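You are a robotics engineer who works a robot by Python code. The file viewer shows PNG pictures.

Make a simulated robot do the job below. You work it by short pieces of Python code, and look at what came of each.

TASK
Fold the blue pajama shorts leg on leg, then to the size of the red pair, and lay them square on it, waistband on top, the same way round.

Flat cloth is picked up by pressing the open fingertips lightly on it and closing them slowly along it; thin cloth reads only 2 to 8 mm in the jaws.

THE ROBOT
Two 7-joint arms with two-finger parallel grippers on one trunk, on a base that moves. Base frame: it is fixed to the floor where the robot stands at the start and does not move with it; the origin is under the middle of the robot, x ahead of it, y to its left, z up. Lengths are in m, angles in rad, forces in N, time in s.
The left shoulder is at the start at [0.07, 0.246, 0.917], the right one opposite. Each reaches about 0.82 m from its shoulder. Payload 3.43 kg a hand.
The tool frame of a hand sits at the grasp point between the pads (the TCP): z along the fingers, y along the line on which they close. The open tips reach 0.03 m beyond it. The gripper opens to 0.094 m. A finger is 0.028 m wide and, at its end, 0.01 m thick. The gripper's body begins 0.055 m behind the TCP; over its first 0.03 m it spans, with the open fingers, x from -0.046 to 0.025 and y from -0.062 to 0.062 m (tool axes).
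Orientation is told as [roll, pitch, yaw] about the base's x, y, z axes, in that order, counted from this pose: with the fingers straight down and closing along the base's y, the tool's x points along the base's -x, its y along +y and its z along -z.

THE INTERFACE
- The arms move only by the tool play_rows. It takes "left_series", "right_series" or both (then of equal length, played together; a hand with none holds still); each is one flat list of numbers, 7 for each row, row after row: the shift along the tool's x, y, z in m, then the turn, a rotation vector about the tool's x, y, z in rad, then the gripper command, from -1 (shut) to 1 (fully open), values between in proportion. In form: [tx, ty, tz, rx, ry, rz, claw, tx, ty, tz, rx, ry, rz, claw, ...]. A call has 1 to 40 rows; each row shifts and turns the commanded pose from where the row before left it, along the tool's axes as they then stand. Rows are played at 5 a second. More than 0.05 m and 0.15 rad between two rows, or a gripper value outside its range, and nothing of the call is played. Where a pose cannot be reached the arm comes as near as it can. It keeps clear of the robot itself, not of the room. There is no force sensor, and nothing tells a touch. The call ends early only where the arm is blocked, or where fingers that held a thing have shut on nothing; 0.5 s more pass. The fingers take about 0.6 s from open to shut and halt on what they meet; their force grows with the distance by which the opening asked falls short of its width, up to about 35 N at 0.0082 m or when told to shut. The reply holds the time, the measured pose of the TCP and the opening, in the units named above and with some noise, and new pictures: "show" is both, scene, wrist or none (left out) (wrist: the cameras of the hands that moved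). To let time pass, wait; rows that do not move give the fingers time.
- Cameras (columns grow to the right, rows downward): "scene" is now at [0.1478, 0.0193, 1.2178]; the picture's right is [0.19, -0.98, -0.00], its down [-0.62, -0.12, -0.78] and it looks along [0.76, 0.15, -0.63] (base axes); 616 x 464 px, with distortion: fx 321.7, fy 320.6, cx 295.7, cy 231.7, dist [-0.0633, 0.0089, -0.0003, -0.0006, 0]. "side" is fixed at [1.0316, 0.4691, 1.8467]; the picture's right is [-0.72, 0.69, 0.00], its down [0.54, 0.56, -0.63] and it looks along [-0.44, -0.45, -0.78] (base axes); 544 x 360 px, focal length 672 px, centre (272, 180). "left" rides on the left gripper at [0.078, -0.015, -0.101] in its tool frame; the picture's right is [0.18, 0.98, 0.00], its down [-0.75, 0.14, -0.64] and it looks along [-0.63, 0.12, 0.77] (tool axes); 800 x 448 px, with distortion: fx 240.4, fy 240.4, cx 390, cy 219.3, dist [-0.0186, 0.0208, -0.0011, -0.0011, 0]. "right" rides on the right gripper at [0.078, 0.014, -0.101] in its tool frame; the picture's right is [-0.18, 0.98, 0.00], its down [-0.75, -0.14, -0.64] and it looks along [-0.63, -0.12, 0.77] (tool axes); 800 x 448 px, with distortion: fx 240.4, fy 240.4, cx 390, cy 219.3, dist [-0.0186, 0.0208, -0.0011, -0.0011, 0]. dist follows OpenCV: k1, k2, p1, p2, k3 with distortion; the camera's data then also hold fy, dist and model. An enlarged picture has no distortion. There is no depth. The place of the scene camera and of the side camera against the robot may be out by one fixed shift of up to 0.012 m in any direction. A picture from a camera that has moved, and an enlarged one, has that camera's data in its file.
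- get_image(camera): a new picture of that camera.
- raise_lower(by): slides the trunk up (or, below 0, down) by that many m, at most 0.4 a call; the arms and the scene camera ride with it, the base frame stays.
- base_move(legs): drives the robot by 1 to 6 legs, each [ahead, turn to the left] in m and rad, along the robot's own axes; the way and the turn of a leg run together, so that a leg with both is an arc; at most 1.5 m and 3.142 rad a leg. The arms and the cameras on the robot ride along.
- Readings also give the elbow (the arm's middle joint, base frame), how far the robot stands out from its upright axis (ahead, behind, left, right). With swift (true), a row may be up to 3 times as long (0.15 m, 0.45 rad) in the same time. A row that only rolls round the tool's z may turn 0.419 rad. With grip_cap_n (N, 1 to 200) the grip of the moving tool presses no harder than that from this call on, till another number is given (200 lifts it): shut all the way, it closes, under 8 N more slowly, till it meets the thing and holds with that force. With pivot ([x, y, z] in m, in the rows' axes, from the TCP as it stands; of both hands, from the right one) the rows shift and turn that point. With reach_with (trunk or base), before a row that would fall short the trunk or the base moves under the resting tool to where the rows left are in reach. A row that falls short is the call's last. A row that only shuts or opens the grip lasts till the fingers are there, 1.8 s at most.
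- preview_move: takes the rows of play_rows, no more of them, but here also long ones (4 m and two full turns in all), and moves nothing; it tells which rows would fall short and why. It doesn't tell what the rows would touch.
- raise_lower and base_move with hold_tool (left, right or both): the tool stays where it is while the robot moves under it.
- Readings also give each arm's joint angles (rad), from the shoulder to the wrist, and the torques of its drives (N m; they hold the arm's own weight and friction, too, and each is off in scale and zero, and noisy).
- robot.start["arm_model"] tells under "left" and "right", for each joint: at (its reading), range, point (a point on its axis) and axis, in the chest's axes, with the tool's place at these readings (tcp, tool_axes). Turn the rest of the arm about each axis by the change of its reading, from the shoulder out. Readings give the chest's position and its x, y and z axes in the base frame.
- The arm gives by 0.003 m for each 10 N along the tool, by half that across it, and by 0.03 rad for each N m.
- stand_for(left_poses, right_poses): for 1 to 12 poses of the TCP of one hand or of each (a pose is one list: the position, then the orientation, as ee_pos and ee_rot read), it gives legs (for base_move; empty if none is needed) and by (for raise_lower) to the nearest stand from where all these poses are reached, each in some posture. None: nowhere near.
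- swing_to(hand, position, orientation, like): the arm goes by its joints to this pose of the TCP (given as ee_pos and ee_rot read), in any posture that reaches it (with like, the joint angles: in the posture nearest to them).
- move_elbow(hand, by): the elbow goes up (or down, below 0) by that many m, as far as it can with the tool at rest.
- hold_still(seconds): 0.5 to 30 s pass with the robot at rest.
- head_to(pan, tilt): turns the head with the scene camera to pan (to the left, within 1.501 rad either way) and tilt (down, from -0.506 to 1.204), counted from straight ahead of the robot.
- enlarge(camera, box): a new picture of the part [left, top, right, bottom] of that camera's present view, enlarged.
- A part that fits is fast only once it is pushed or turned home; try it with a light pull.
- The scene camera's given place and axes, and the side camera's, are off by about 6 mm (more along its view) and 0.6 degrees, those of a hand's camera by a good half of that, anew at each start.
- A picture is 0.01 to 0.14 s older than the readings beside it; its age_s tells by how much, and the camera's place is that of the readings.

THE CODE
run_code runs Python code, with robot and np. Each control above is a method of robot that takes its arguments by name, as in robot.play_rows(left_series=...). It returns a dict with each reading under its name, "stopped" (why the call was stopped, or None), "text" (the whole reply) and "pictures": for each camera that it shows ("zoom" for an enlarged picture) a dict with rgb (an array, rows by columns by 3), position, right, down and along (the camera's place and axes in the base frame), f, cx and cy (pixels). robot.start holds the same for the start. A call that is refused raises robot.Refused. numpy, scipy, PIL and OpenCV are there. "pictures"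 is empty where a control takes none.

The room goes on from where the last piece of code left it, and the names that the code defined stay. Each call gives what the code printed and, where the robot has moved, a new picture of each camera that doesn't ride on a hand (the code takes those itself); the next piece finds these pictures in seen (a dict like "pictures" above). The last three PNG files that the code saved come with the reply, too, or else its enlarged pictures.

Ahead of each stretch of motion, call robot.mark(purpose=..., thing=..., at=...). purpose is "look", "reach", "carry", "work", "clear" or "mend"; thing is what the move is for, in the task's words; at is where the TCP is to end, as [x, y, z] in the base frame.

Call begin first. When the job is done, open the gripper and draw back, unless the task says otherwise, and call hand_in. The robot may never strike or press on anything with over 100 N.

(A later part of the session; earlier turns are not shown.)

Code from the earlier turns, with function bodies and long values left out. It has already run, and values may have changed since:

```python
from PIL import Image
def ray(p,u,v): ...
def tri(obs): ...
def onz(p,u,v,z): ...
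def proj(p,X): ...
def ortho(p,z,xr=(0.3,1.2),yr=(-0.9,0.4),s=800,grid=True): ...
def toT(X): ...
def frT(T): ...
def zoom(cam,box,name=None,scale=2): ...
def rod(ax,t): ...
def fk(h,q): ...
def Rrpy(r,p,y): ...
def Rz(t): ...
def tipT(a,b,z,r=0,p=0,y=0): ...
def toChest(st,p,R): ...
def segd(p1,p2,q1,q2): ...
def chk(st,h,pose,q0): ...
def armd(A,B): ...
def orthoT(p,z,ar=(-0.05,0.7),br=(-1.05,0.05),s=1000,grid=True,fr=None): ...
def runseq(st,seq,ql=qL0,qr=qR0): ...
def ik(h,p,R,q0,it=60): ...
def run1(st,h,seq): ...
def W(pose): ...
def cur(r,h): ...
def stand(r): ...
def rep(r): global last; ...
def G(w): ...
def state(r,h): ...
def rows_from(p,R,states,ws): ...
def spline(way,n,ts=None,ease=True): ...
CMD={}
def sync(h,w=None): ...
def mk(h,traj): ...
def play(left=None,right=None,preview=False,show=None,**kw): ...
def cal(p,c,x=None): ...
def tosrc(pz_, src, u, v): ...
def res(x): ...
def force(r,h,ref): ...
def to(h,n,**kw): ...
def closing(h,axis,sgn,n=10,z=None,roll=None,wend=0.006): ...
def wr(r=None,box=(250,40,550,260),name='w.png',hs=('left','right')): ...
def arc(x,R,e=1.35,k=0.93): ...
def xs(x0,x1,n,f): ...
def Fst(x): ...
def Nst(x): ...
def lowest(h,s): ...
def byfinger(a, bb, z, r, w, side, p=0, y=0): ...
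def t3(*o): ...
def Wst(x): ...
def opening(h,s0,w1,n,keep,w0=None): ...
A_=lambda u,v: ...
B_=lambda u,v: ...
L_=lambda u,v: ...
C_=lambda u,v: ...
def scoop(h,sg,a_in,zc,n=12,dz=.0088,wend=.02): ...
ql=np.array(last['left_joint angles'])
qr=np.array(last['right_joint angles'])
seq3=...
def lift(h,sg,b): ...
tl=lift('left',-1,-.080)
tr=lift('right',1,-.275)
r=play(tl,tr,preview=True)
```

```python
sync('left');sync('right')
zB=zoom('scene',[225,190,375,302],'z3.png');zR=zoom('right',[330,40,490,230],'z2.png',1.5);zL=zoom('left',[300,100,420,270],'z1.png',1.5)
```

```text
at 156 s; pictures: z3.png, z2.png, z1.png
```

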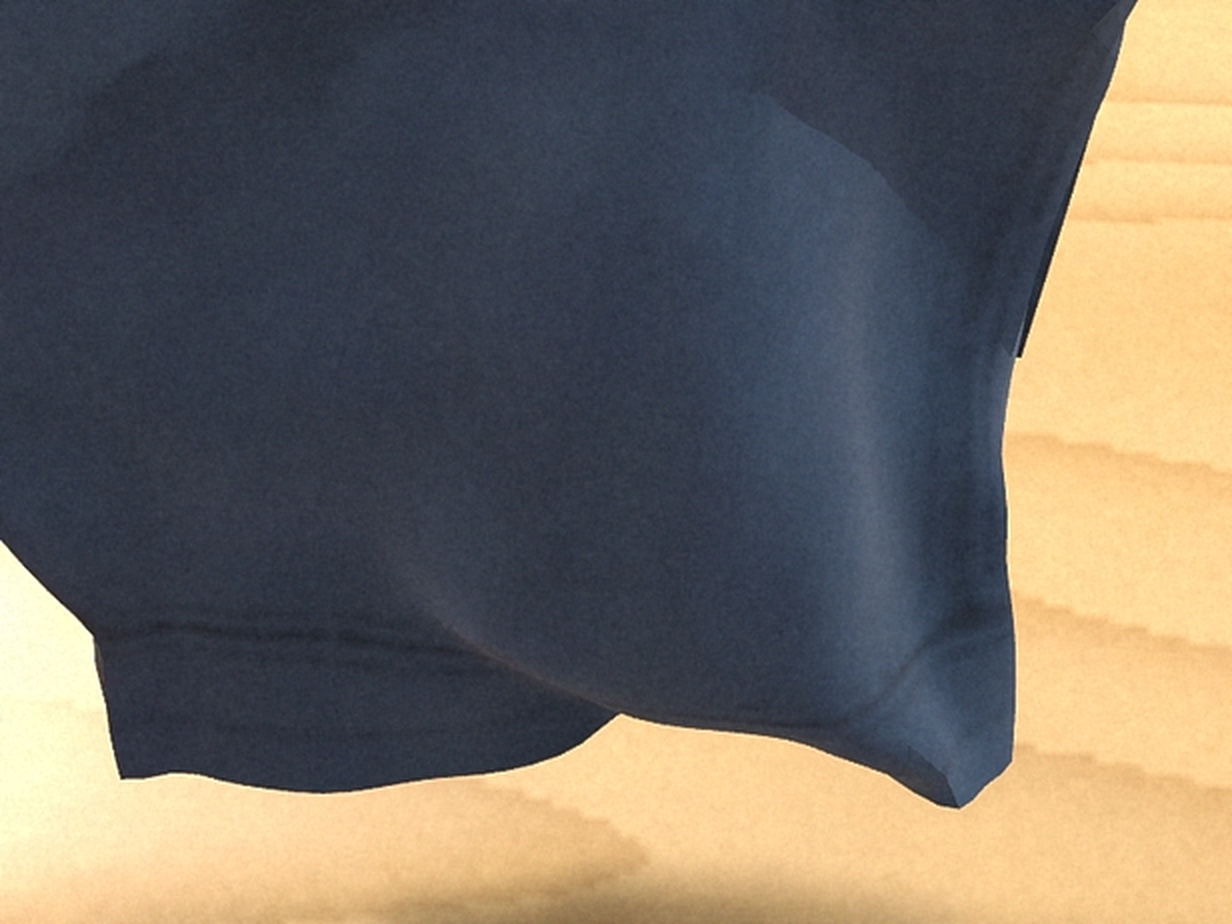

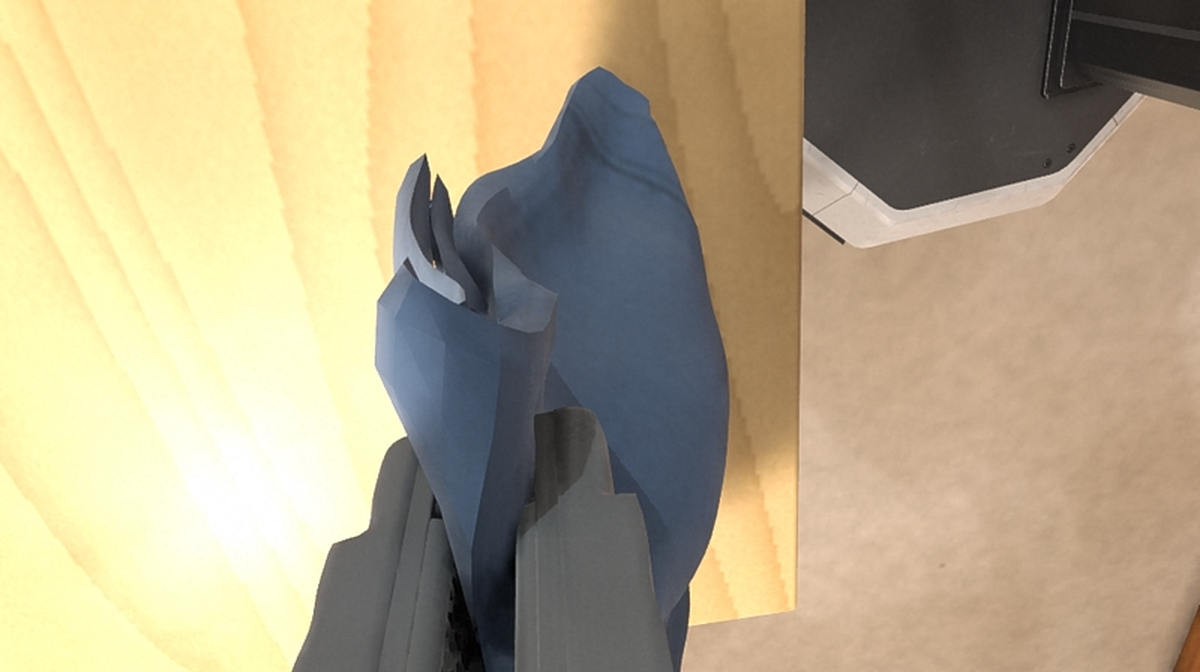

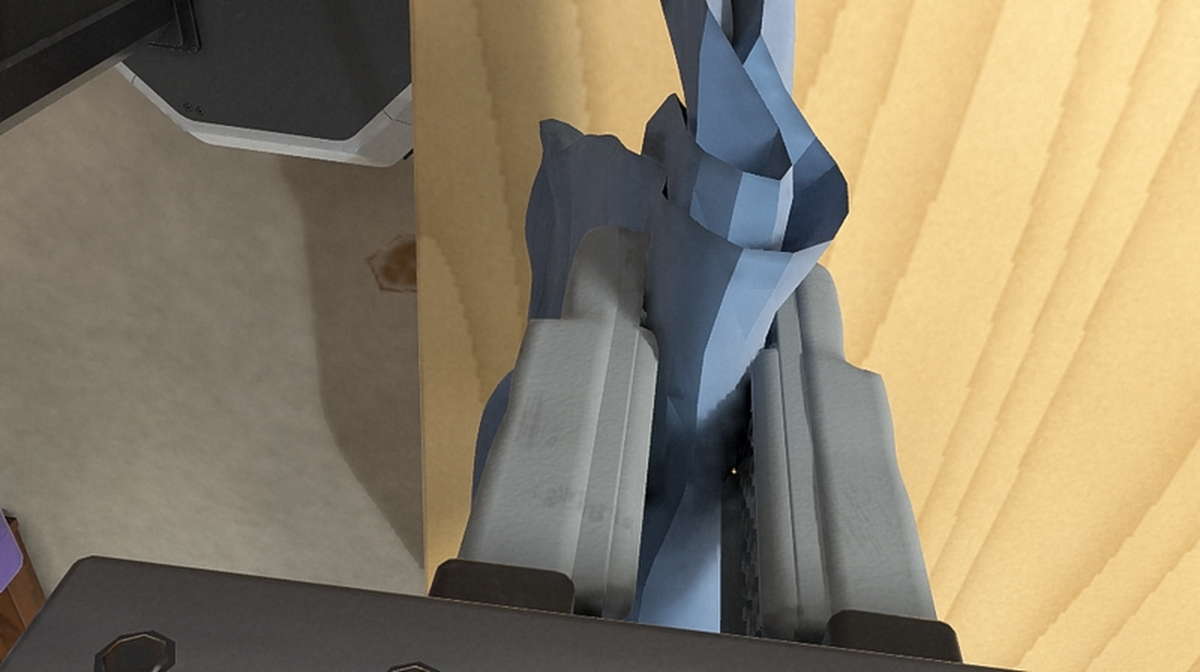

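```python
def shake(h,seq):
    s=CMD[h].copy();s[3]=0;return np.array([s+np.array([da,0,dz,0,0,0,0]) for da,dz in seq])
seq=[(0,.05),(0,.11),(0,.11),(0,-.02),(0,.11),(0,.11),(0,-.02),(0,.11),(0,.11),(0,-.02),(0,.03),(0,.01),(0,.005),(0,.005),(0,.005)]
tl,tr=shake('left',seq),shake('right',seq)
r=play(tl,tr,preview=True)
if 'every row' in r['text']:
    robot.mark(purpose='mend',thing='folded blue pajama shorts, shake the inner layer down',at=list(last['right_ee_pos']))
    play(tl,tr,swift=True)
    zB=zoom('scene',[130,110,430,340],'z3.png');zA=zoom('side',[190,100,440,300],'z1.png',2.2)
    ps=wr(box=(230,20,570,250))
```

```text
left n 15 max step 0.130 rot 0.018
right n 15 max step 0.130 rot 0.004
every row is in reach
left n 15 max step 0.130 rot 0.018
right n 15 max step 0.130 rot 0.004
t 160.6 stopped None stand [-0.312 -0.246  2.979  1.046]
left tip [ 0.1206 -0.0799  1.0862] rpy [  0.    0.  -89.8] open 0.0169 q [2.365, 0.672, 1.347, 1.676, -0.126, -2.244, 0.192] tau [14.54, -0.44, 7.15, -3.35, 0.16, -0.1, -0.12] elb [-0.09  0.17  1.22]
right tip [ 0.12   -0.2736  1.0867] rpy [ 0.1  0.3 90. ] open 0.0137 q [2.286, 0.421, 1.463, 1.56, -0.136, -2.21, 0.428] tau [14.0, 0.99, 6.41, -4.6, 0.09, -0.04, -0.04] elb [-0.02 -0.57  1.23]
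at 163 s; pictures: scene, side, z3.png, z1.png, w.png
```

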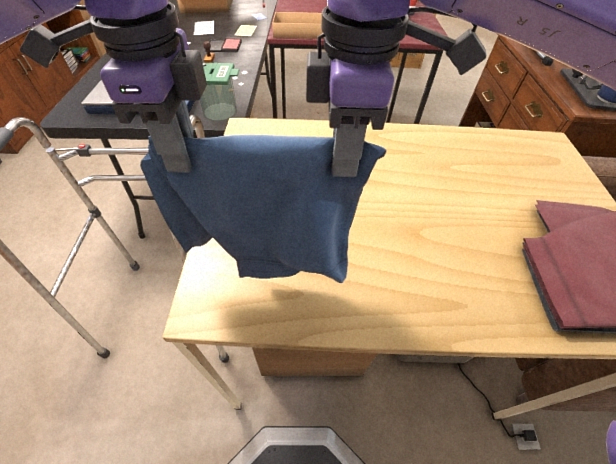

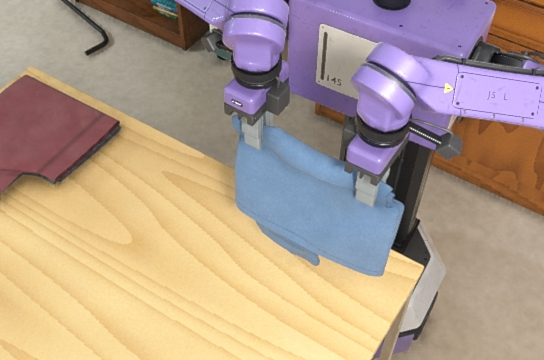

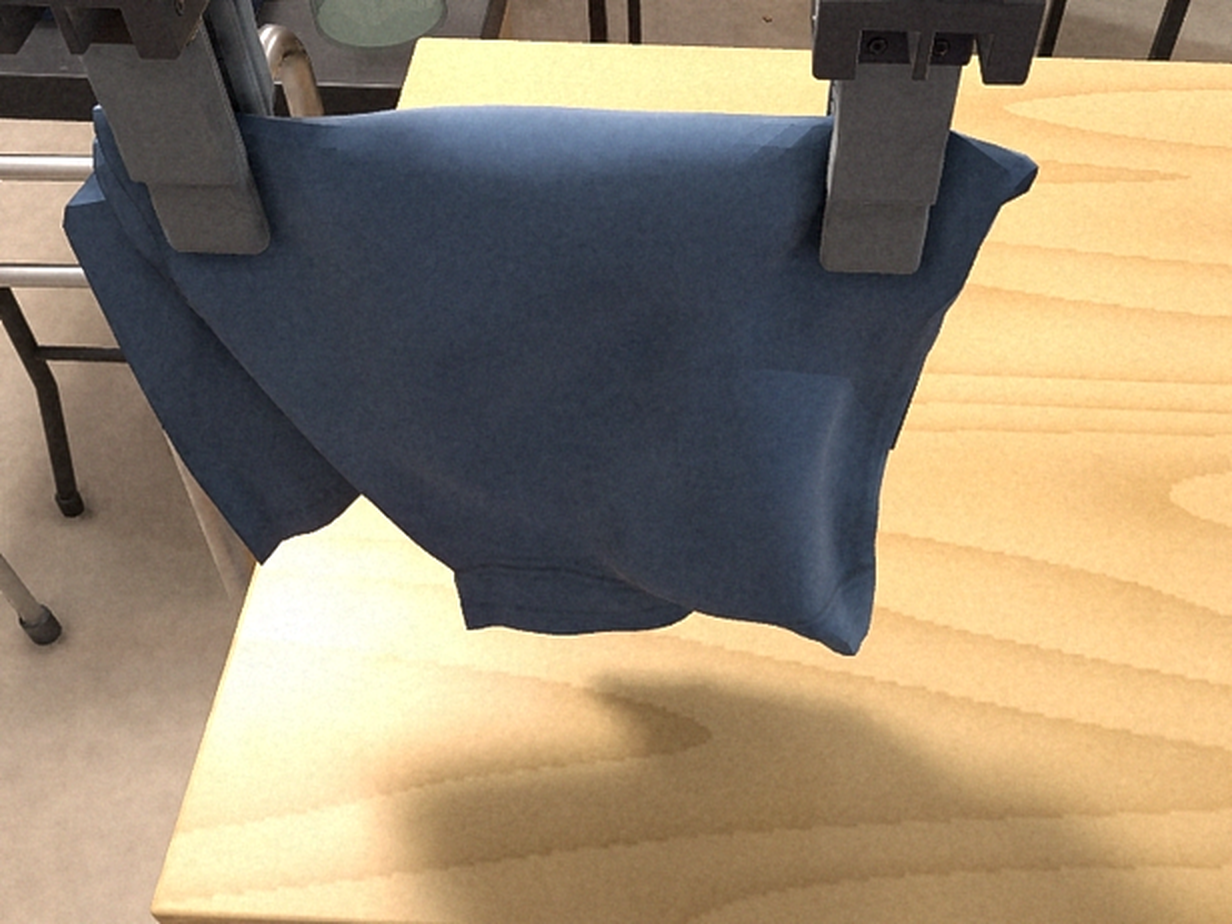

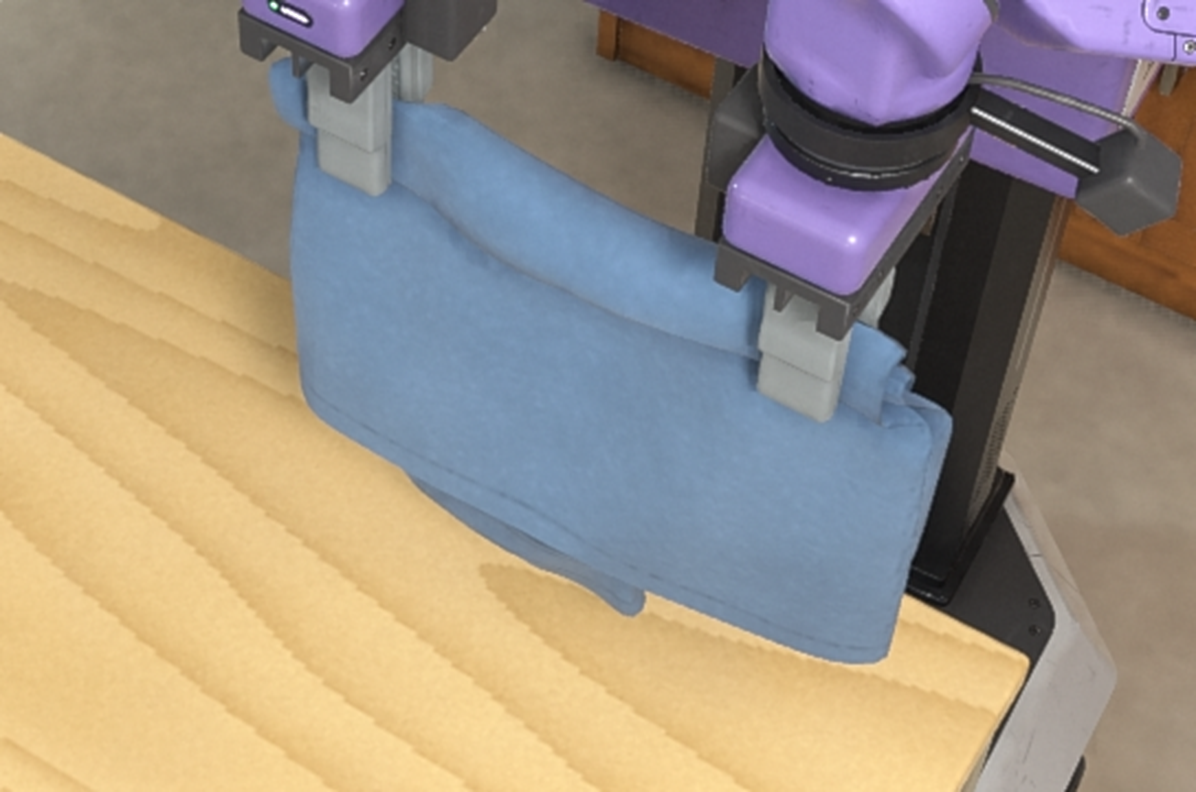

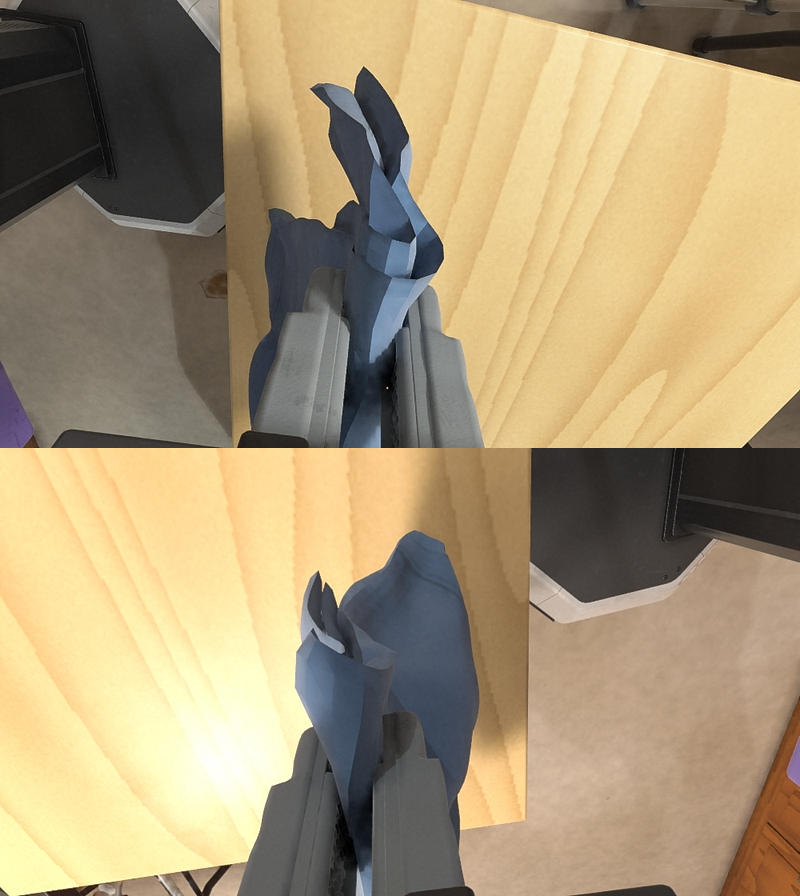

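```python
def lay(h,sg,b0,da=0):
    s=CMD[h];y=s[5]
    return spline([s,[.07+da,b0-.035,1.045,0,0,y,0],[.085+da,b0-.05,1.0,sg*4,0,y,0],[.16+da,b0-.05,.925,sg*14,0,y,0],[.225+da,b0-.05,.852,sg*22,0,y,0],[.252+da,b0-.05,.812,sg*22,0,y,0]],26,ts=[0,.18,.32,.6,.85,1])
tl=lay('left',-1,-.080,.003);tr=lay('right',1,-.274,-.002)
r=play(tl,tr,preview=True)
if 'every row' in r['text']:
    robot.mark(purpose='mend',thing='folded blue pajama shorts, set down to straighten the inner layer',at=list(frT([.26,-.324,.84])))
    play(tl,tr)
    zB=zoom('scene',[200,180,410,338],'z3.png');zA=zoom('side',[140,160,390,340],'z1.png',2.2)
    ps=wr(box=(130,0,670,300))
```

```text
left n 26 max step 0.021 rot 0.035
right n 26 max step 0.021 rot 0.035
every row is in reach
t 171.4 stopped None stand [-0.312 -0.246  2.979  1.047]
left tip [ 0.254  -0.13    0.8179] rpy [-21.9   0.1 -89.7] open 0.0169 q [1.66, 0.079, 1.213, 0.696, -0.284, -2.18, -0.271] tau [15.07, -0.81, 2.6, -1.76, -0.18, -0.02, 0.0] elb [0.04 0.01 1.06]
right tip [ 0.2485 -0.3237  0.8169] rpy [21.8 -0.3 90. ] open 0.0137 q [1.63, 0.25, 1.351, 0.922, -0.401, -2.152, -0.117] tau [16.21, 0.61, 3.68, -0.89, -0.31, -0.36, -0.01] elb [ 0.06 -0.52  1.06]
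at 173 s; pictures: scene, side, z3.png, z1.png, w.png
```

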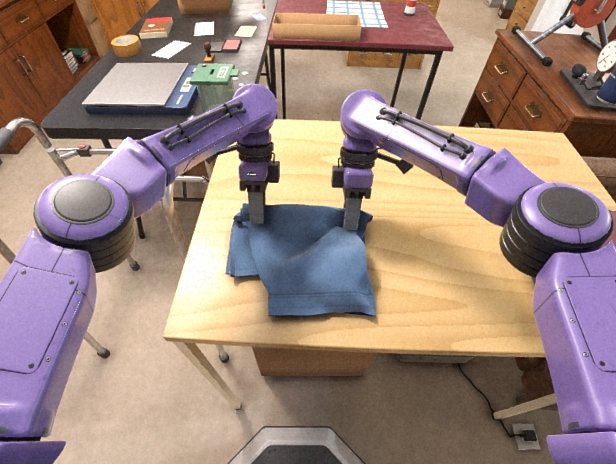

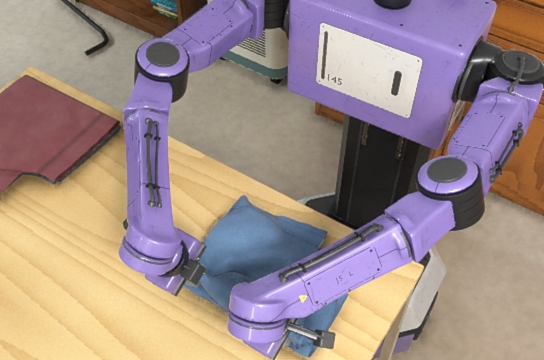

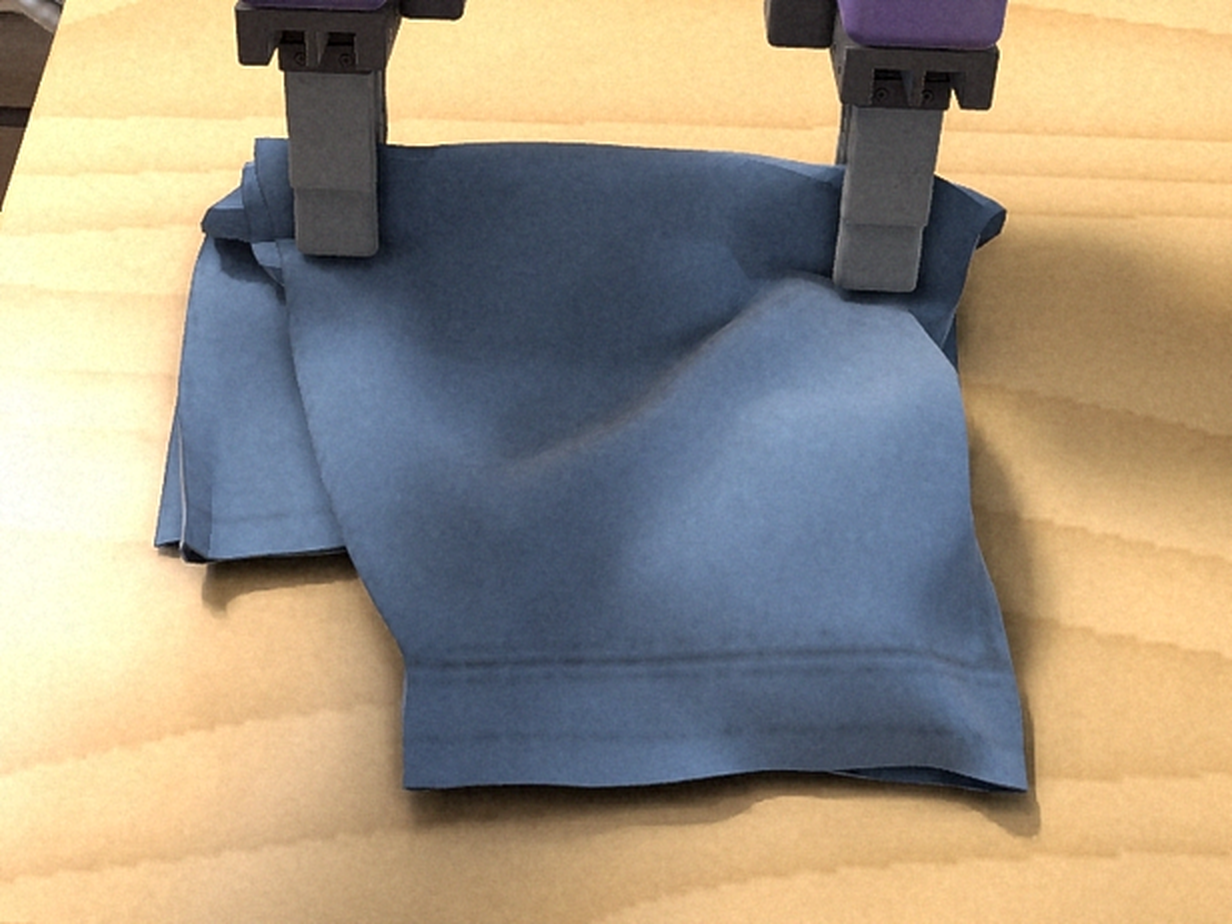

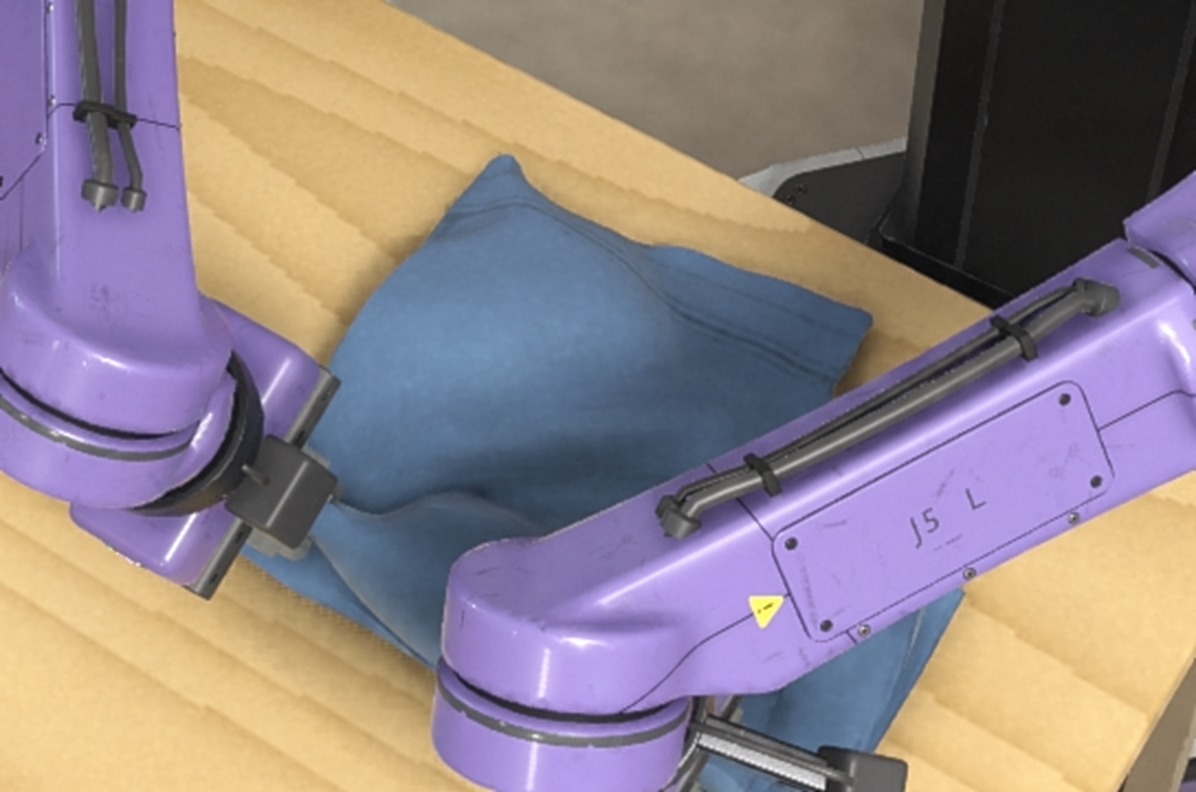

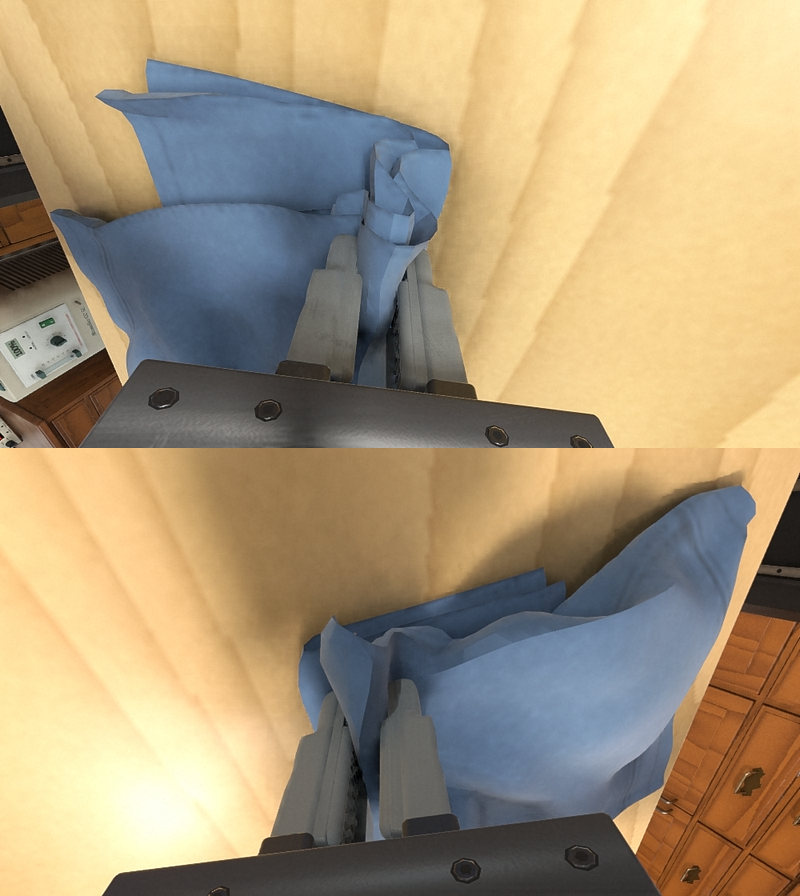

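```python
def rel(h,sg,da):
    s=CMD[h].copy();a0=s[0]
    p=spline([s,[a0+.01,s[1],.828,sg*19,0,s[5],0],[a0+da,s[1],.824,sg*14,0,s[5],0],[a0+da+.002,s[1],.812,sg*13,0,s[5],0]],8)
    w0=last[h+'_opening'];ain=p[-1][0]-w0/2;out=[]
    for w in np.linspace(w0+.008,.07,6):
        al=min(13,np.degrees(np.arcsin(.007/w)));out.append([ain+w/2,s[1],.812,sg*al,0,s[5],w])
    return np.vstack([p,out])
tl=rel('left',-1,.024);tr=rel('right',1,.026)
r=play(tl,tr,preview=True)
if 'every row' in r['text']:
    robot.mark(purpose='clear',thing='folded blue pajama shorts',at=list(frT([.30,-.324,.842])))
    play(tl,tr)
    zB=zoom('scene',[200,170,410,328],'z3.png')
    ps=wr(box=(190,20,610,255))
```

```text
left n 14 max step 0.008 rot 0.046
right n 14 max step 0.008 rot 0.054
every row is in reach
t 176.5 stopped None stand [-0.312 -0.246  2.979  1.046]
left tip [ 0.3063 -0.1291  0.8141] rpy [ -5.6   0.  -89.9] open 0.0702 q [1.688, 0.14, 1.25, 0.81, -0.641, -1.834, -0.414] tau [20.2, -0.45, 6.05, -1.63, 0.15, -0.05, -0.06] elb [0.03 0.03 1.07]
right tip [ 0.305  -0.3247  0.8141] rpy [ 5.7 -0.1 90.1] open 0.0706 q [1.642, 0.272, 1.382, 0.963, -0.749, -1.878, -0.253] tau [18.31, 0.65, 5.66, -0.97, -0.08, 0.08, -0.01] elb [ 0.06 -0.52  1.06]
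at 178 s; pictures: scene, side, z3.png, w.png
```

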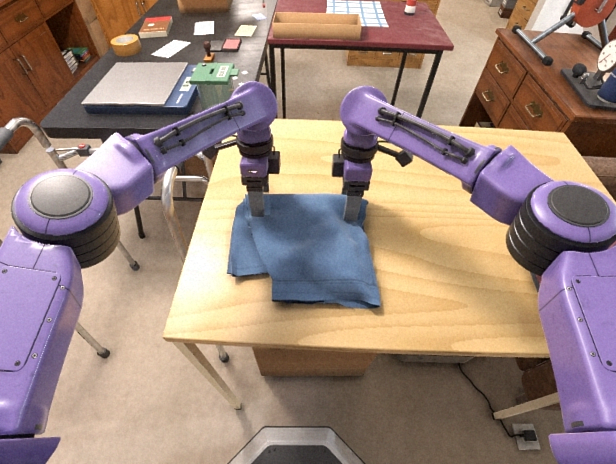

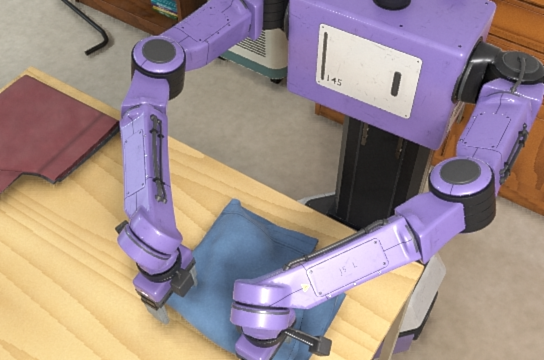

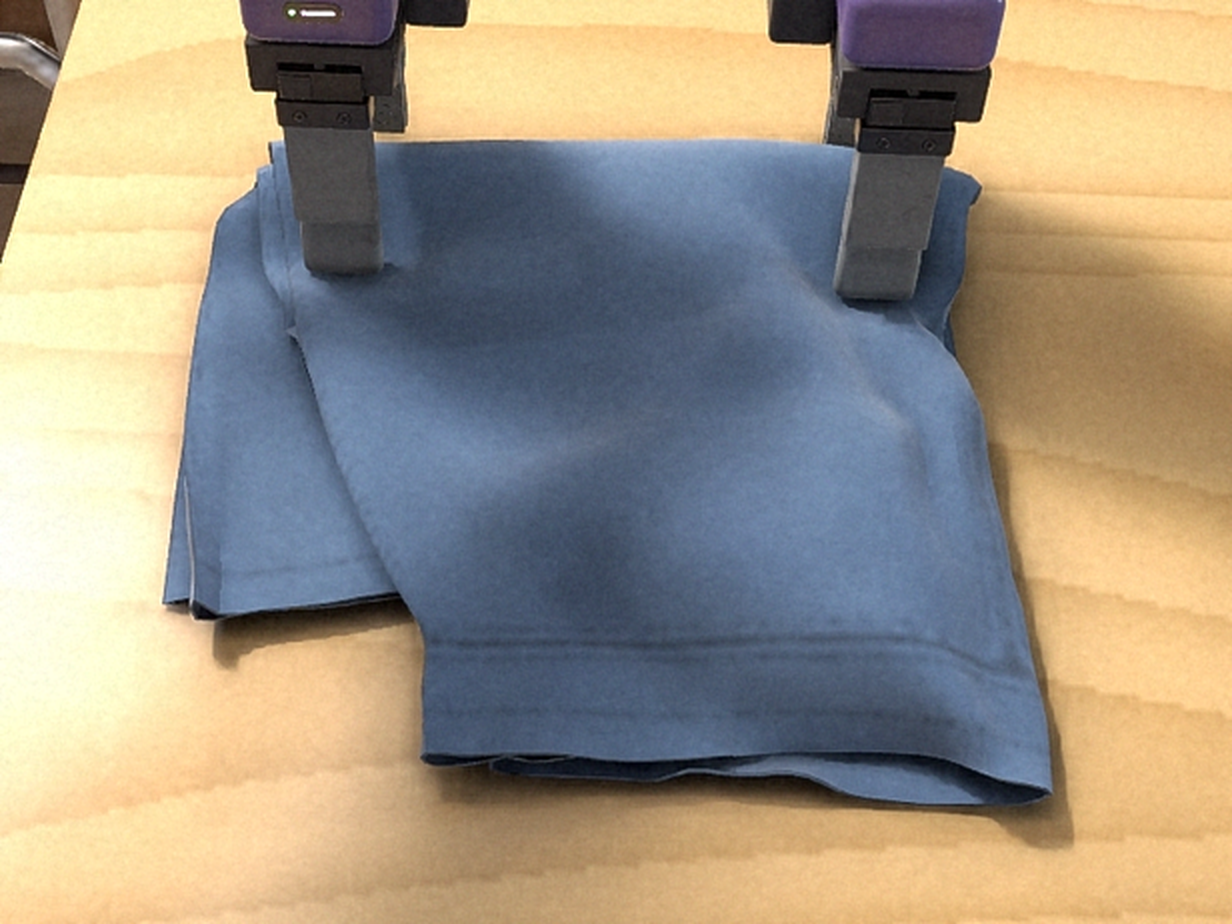

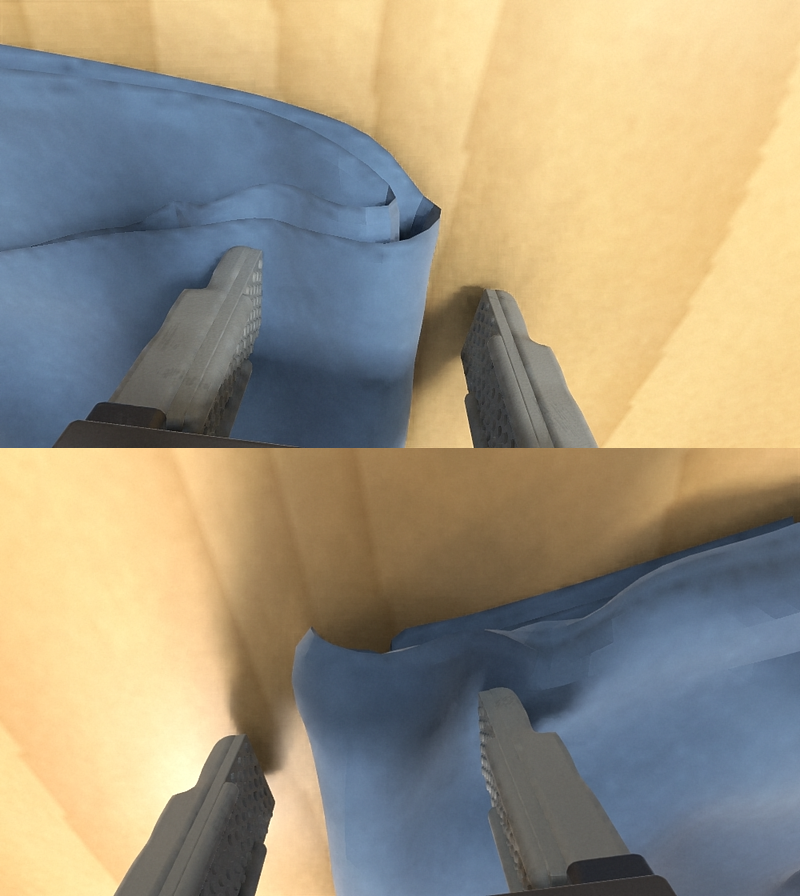

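```python
sync('left');sync('right')
tl=spline([CMD['left'],[.30,-.125,.89,-3,0,-92,.07],[.20,-.10,.93,5,0,-130,.055],[.11,-.11,.89,25,0,-180,.045]],24,ts=[0,.22,.6,1])
tr=spline([CMD['right'],[.30,-.325,.90,3,0,88,.07],[.15,-.32,.925,0,-12,42,.07],[.06,-.30,.865,0,-32,8,.07],[.04,-.295,.822,0,-42,0,.07]],24,ts=[0,.2,.55,.84,1])
print(lowest('right',tr[-1]))
r=play(tl,tr,preview=True)
if 'every row' in r['text']:
    robot.mark(purpose='mend',thing='blue pajama shorts, inner layer at the waistband',at=list(frT([.02,-.295,.844])))
    play(tl,tr)
    zR=zoom('right',[220,60,620,284],'z2.png',1.6)
    zB=zoom('scene',[200,170,410,328],'z3.png');zA=zoom('side',[140,160,390,340],'z1.png',2.2)
```

```text
[np.float64(0.8126), np.float64(0.8684), np.float64(0.8393)]
left n 24 max step 0.019 rot 0.121
right n 24 max step 0.031 rot 0.162
right hand would fall short: row 19, 20, 21, 22, 23, 24 (row 19: joint 4 at its end (1 is at the shoulder); short by 0.011 m and 0.052 rad; the last pose is in reach with the trunk moved by 0.05 m; with reach_with the robot looks for a place from which the rows are in reach)
at 178 s; pictures: scene, side
```

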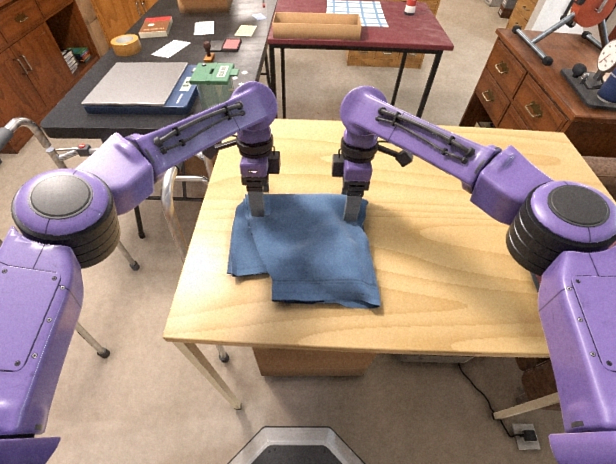

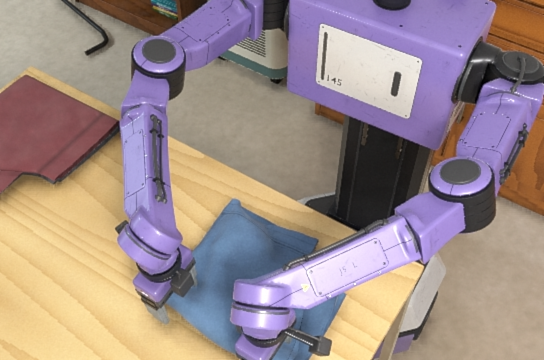

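```python
tl=spline([CMD['left'],[.30,-.125,.89,-3,0,-92,.07],[.20,-.09,.93,5,0,-130,.055],[.12,-.09,.89,25,0,-180,.045]],28,ts=[0,.22,.6,1])
tr=spline([CMD['right'],[.30,-.325,.90,3,0,86,.07],[.17,-.31,.925,0,-10,38,.07],[.075,-.28,.865,0,-30,-4,.07],[.05,-.275,.822,0,-42,-15,.07]],28,ts=[0,.18,.52,.82,1])
r=play(tl,tr,preview=True)
if 'every row' in r['text']:
    robot.mark(purpose='mend',thing='blue pajama shorts, inner layer at the waistband',at=list(frT([.03,-.27,.844])))
    play(tl,tr)
    zR=zoom('right',[220,60,620,284],'z2.png',1.6)
    zB=zoom('scene',[200,170,410,328],'z3.png');zA=zoom('side',[140,160,390,340],'z1.png',2.2)
```

```text
left n 28 max step 0.017 rot 0.104
right n 28 max step 0.023 rot 0.142
every row is in reach
t 185.2 stopped None stand [-0.312 -0.246  2.979  1.046]
left tip [ 0.1216 -0.0898  0.8883] rpy [  25.    -0.1 -179.9] open 0.0454 q [1.564, 1.07, 1.702, 2.046, -0.782, -1.592, -1.754] tau [12.64, -0.81, 9.54, -0.63, 0.16, 0.37, -0.04] elb [-0.1   0.25  1.05]
right tip [ 0.0504 -0.2747  0.8213] rpy [ -0.3 -42.  -14.7] open 0.0702 q [2.555, -0.164, 0.977, 2.367, -1.309, -1.25, 3.009] tau [8.04, 5.63, 2.08, -2.66, -0.17, -0.56, -0.04] elb [-0.06 -0.41  1.27]
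at 185 s; pictures: scene, side, z2.png, z3.png, z1.png
```

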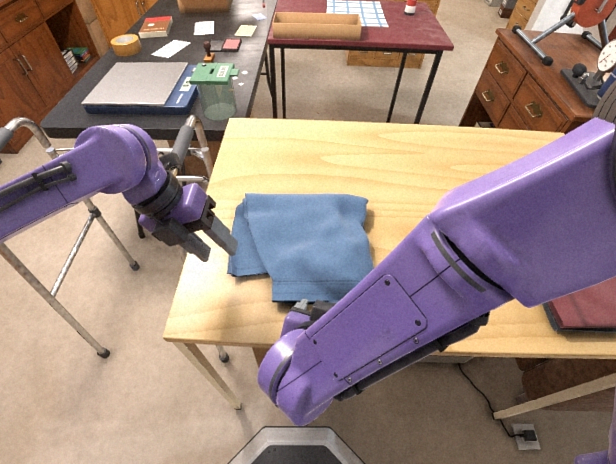

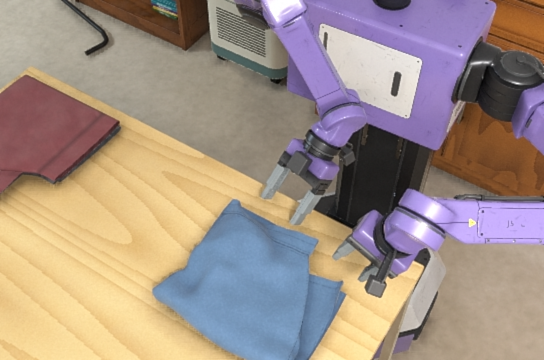

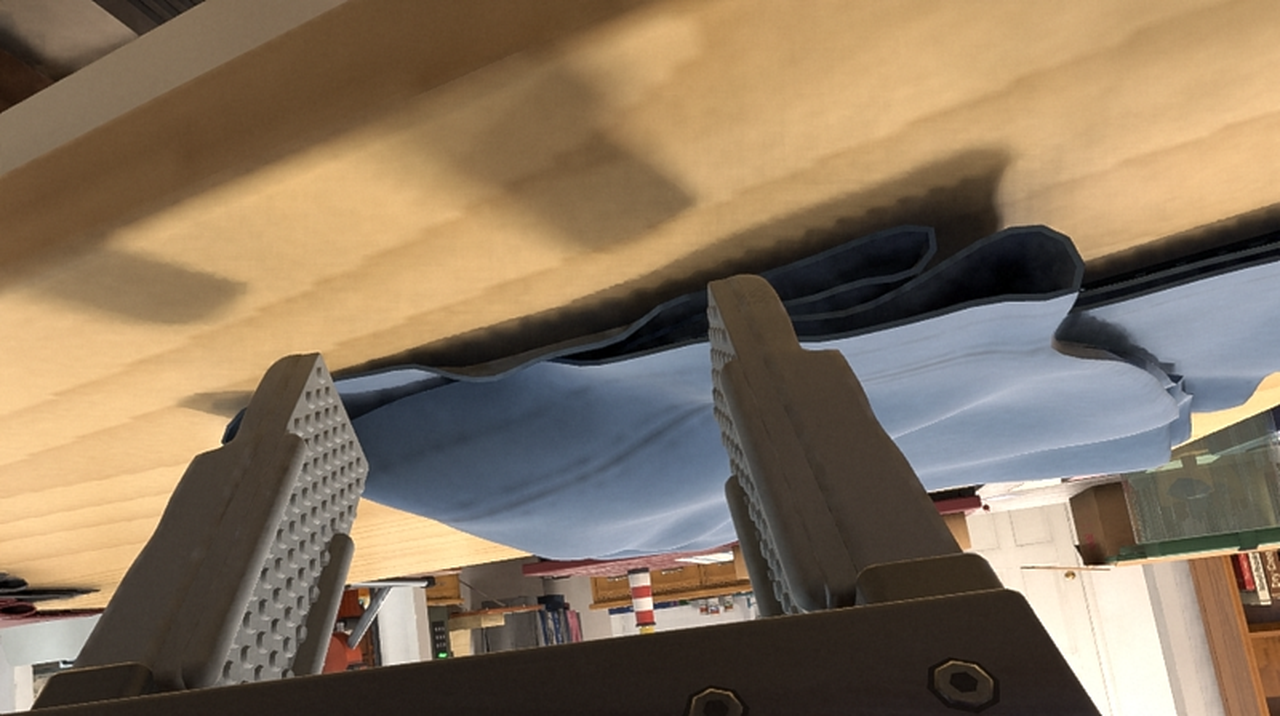

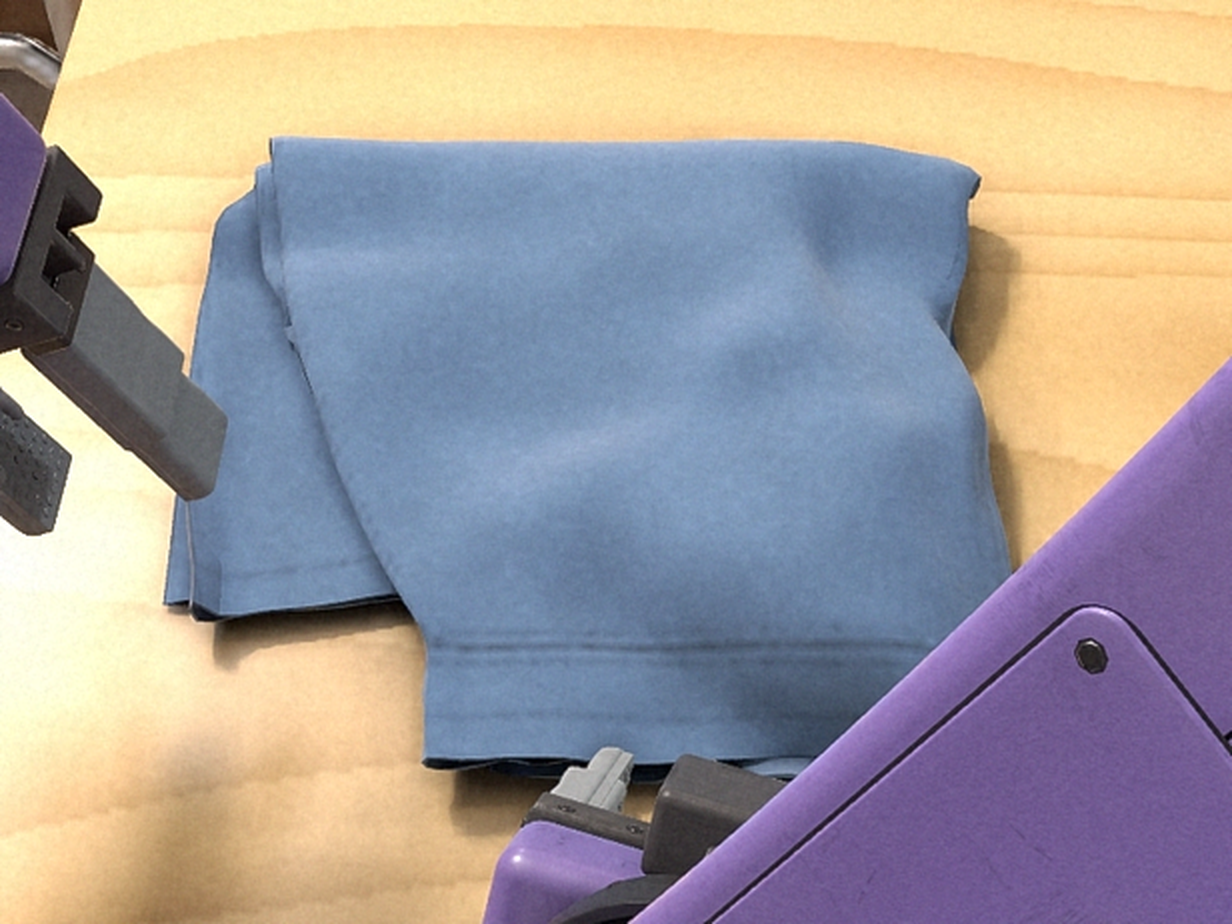

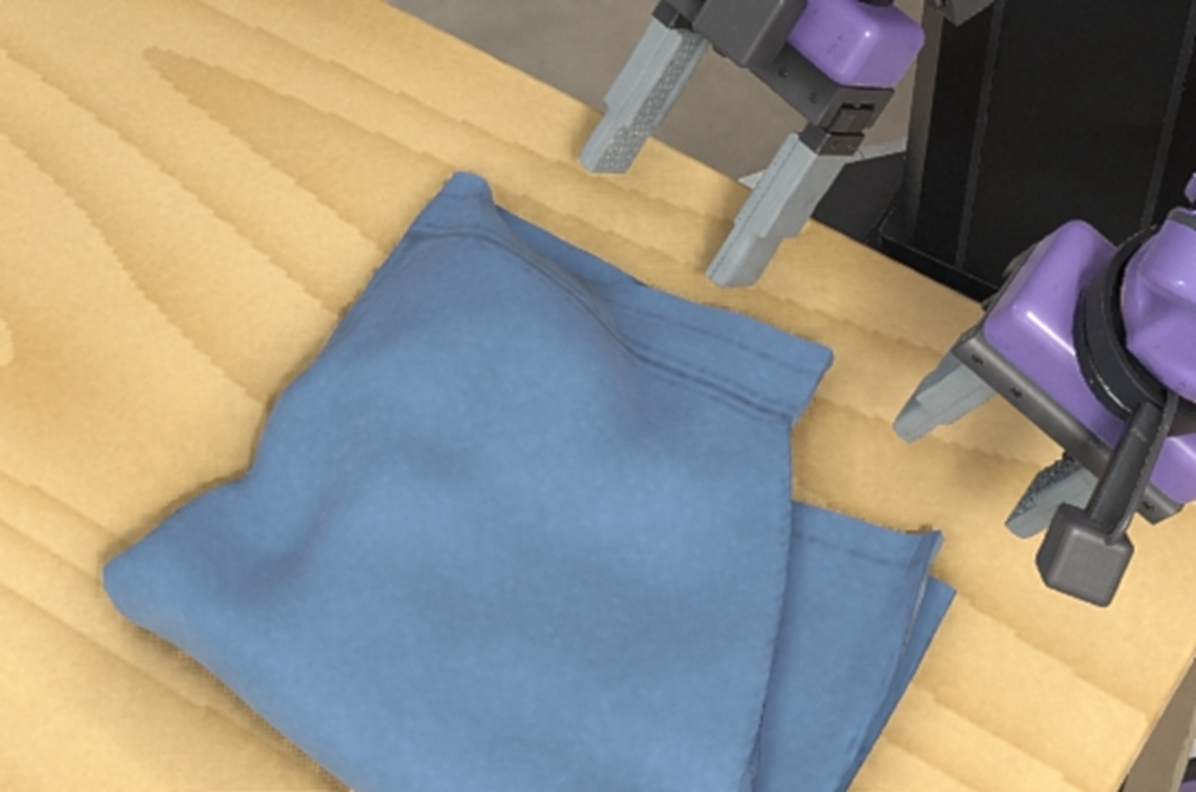

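```python
ps=robot.get_image(camera='scene')['pictures']['scene']
pd_=robot.get_image(camera='side')['pictures']['side']
pl=robot.get_image(camera='left')['pictures']['left']
pr=robot.get_image(camera='right')['pictures']['right']
for p,c in((ps,'scene'),(pd_,'side')):
    print(c,proj(cal(p,c),np.array([frT([a,b,0.81]) for a in(0.05,0.35) for b in(-0.05,-0.42)])).round())
Image.fromarray(np.vstack([pl['rgb'],pr['rgb']])).save('w.png')
Image.fromarray(ps['rgb']).save('s.png');Image.fromarray(pd_['rgb']).save('d.png')
```

```text
scene [[199. 306.]
 [409. 317.]
 [230. 187.]
 [389. 194.]]
side [[385. 269.]
 [218. 182.]
 [298. 408.]
 [118. 294.]]
at 185 s; pictures: w.png, s.png, d.png
```

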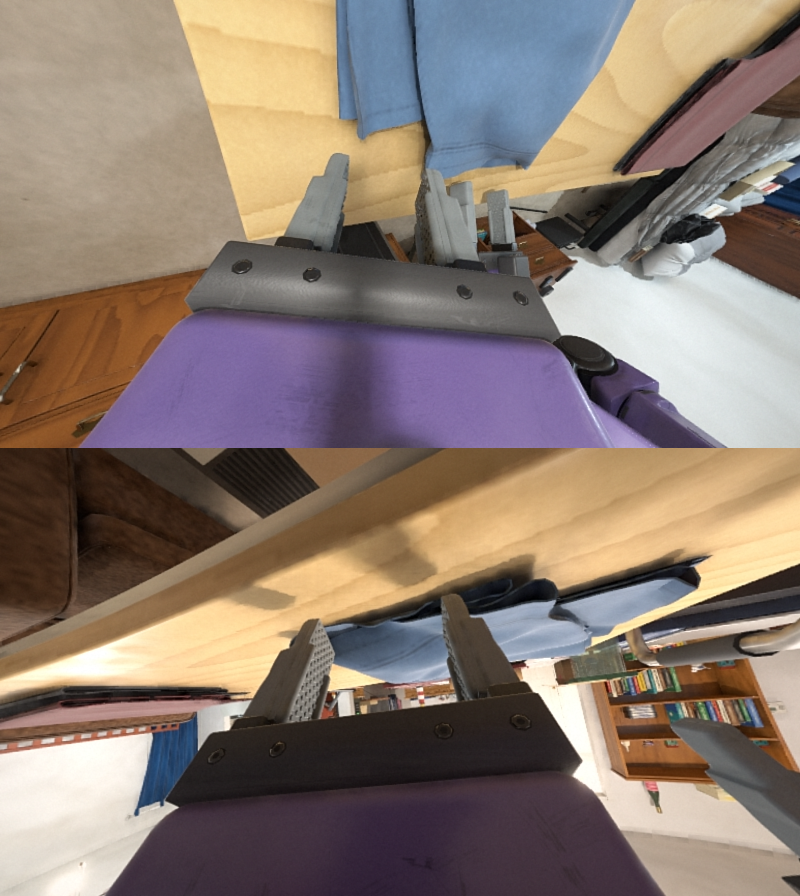

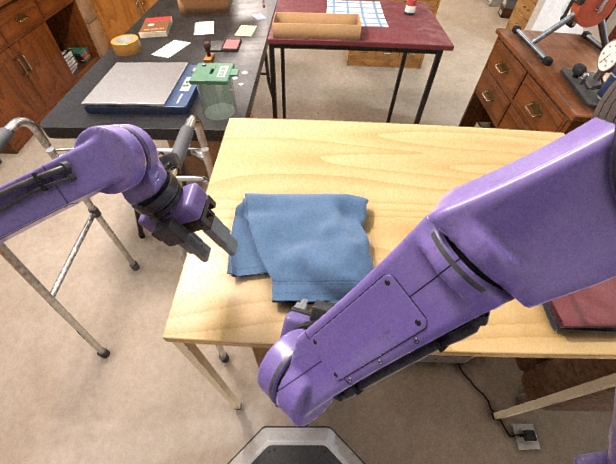

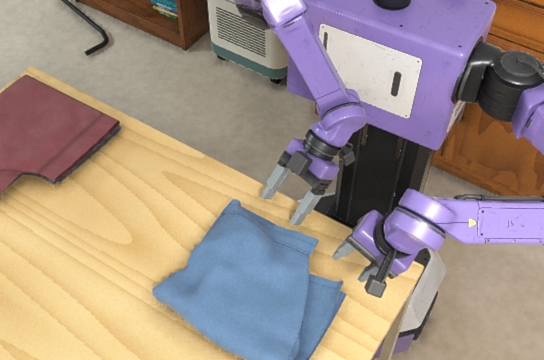

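```python
z1=zoom('scene',[210,170,400,320],'s.png',1.5)
z2=zoom('side',[140,185,360,360],'d.png',1.6)
z3=zoom('right',[300,90,720,240])
im=Image.fromarray(z3['rgb']).rotate(180);im.resize((im.width*3//2,im.height*3//2),Image.LANCZOS).save('w.png')
print(z1['rgb'].shape,z2['rgb'].shape,z3['rgb'].shape)
```

```text
(462, 616, 3) (360, 544, 3) (448, 800, 3)
at 185 s; pictures: s.png, d.png, w.png
```

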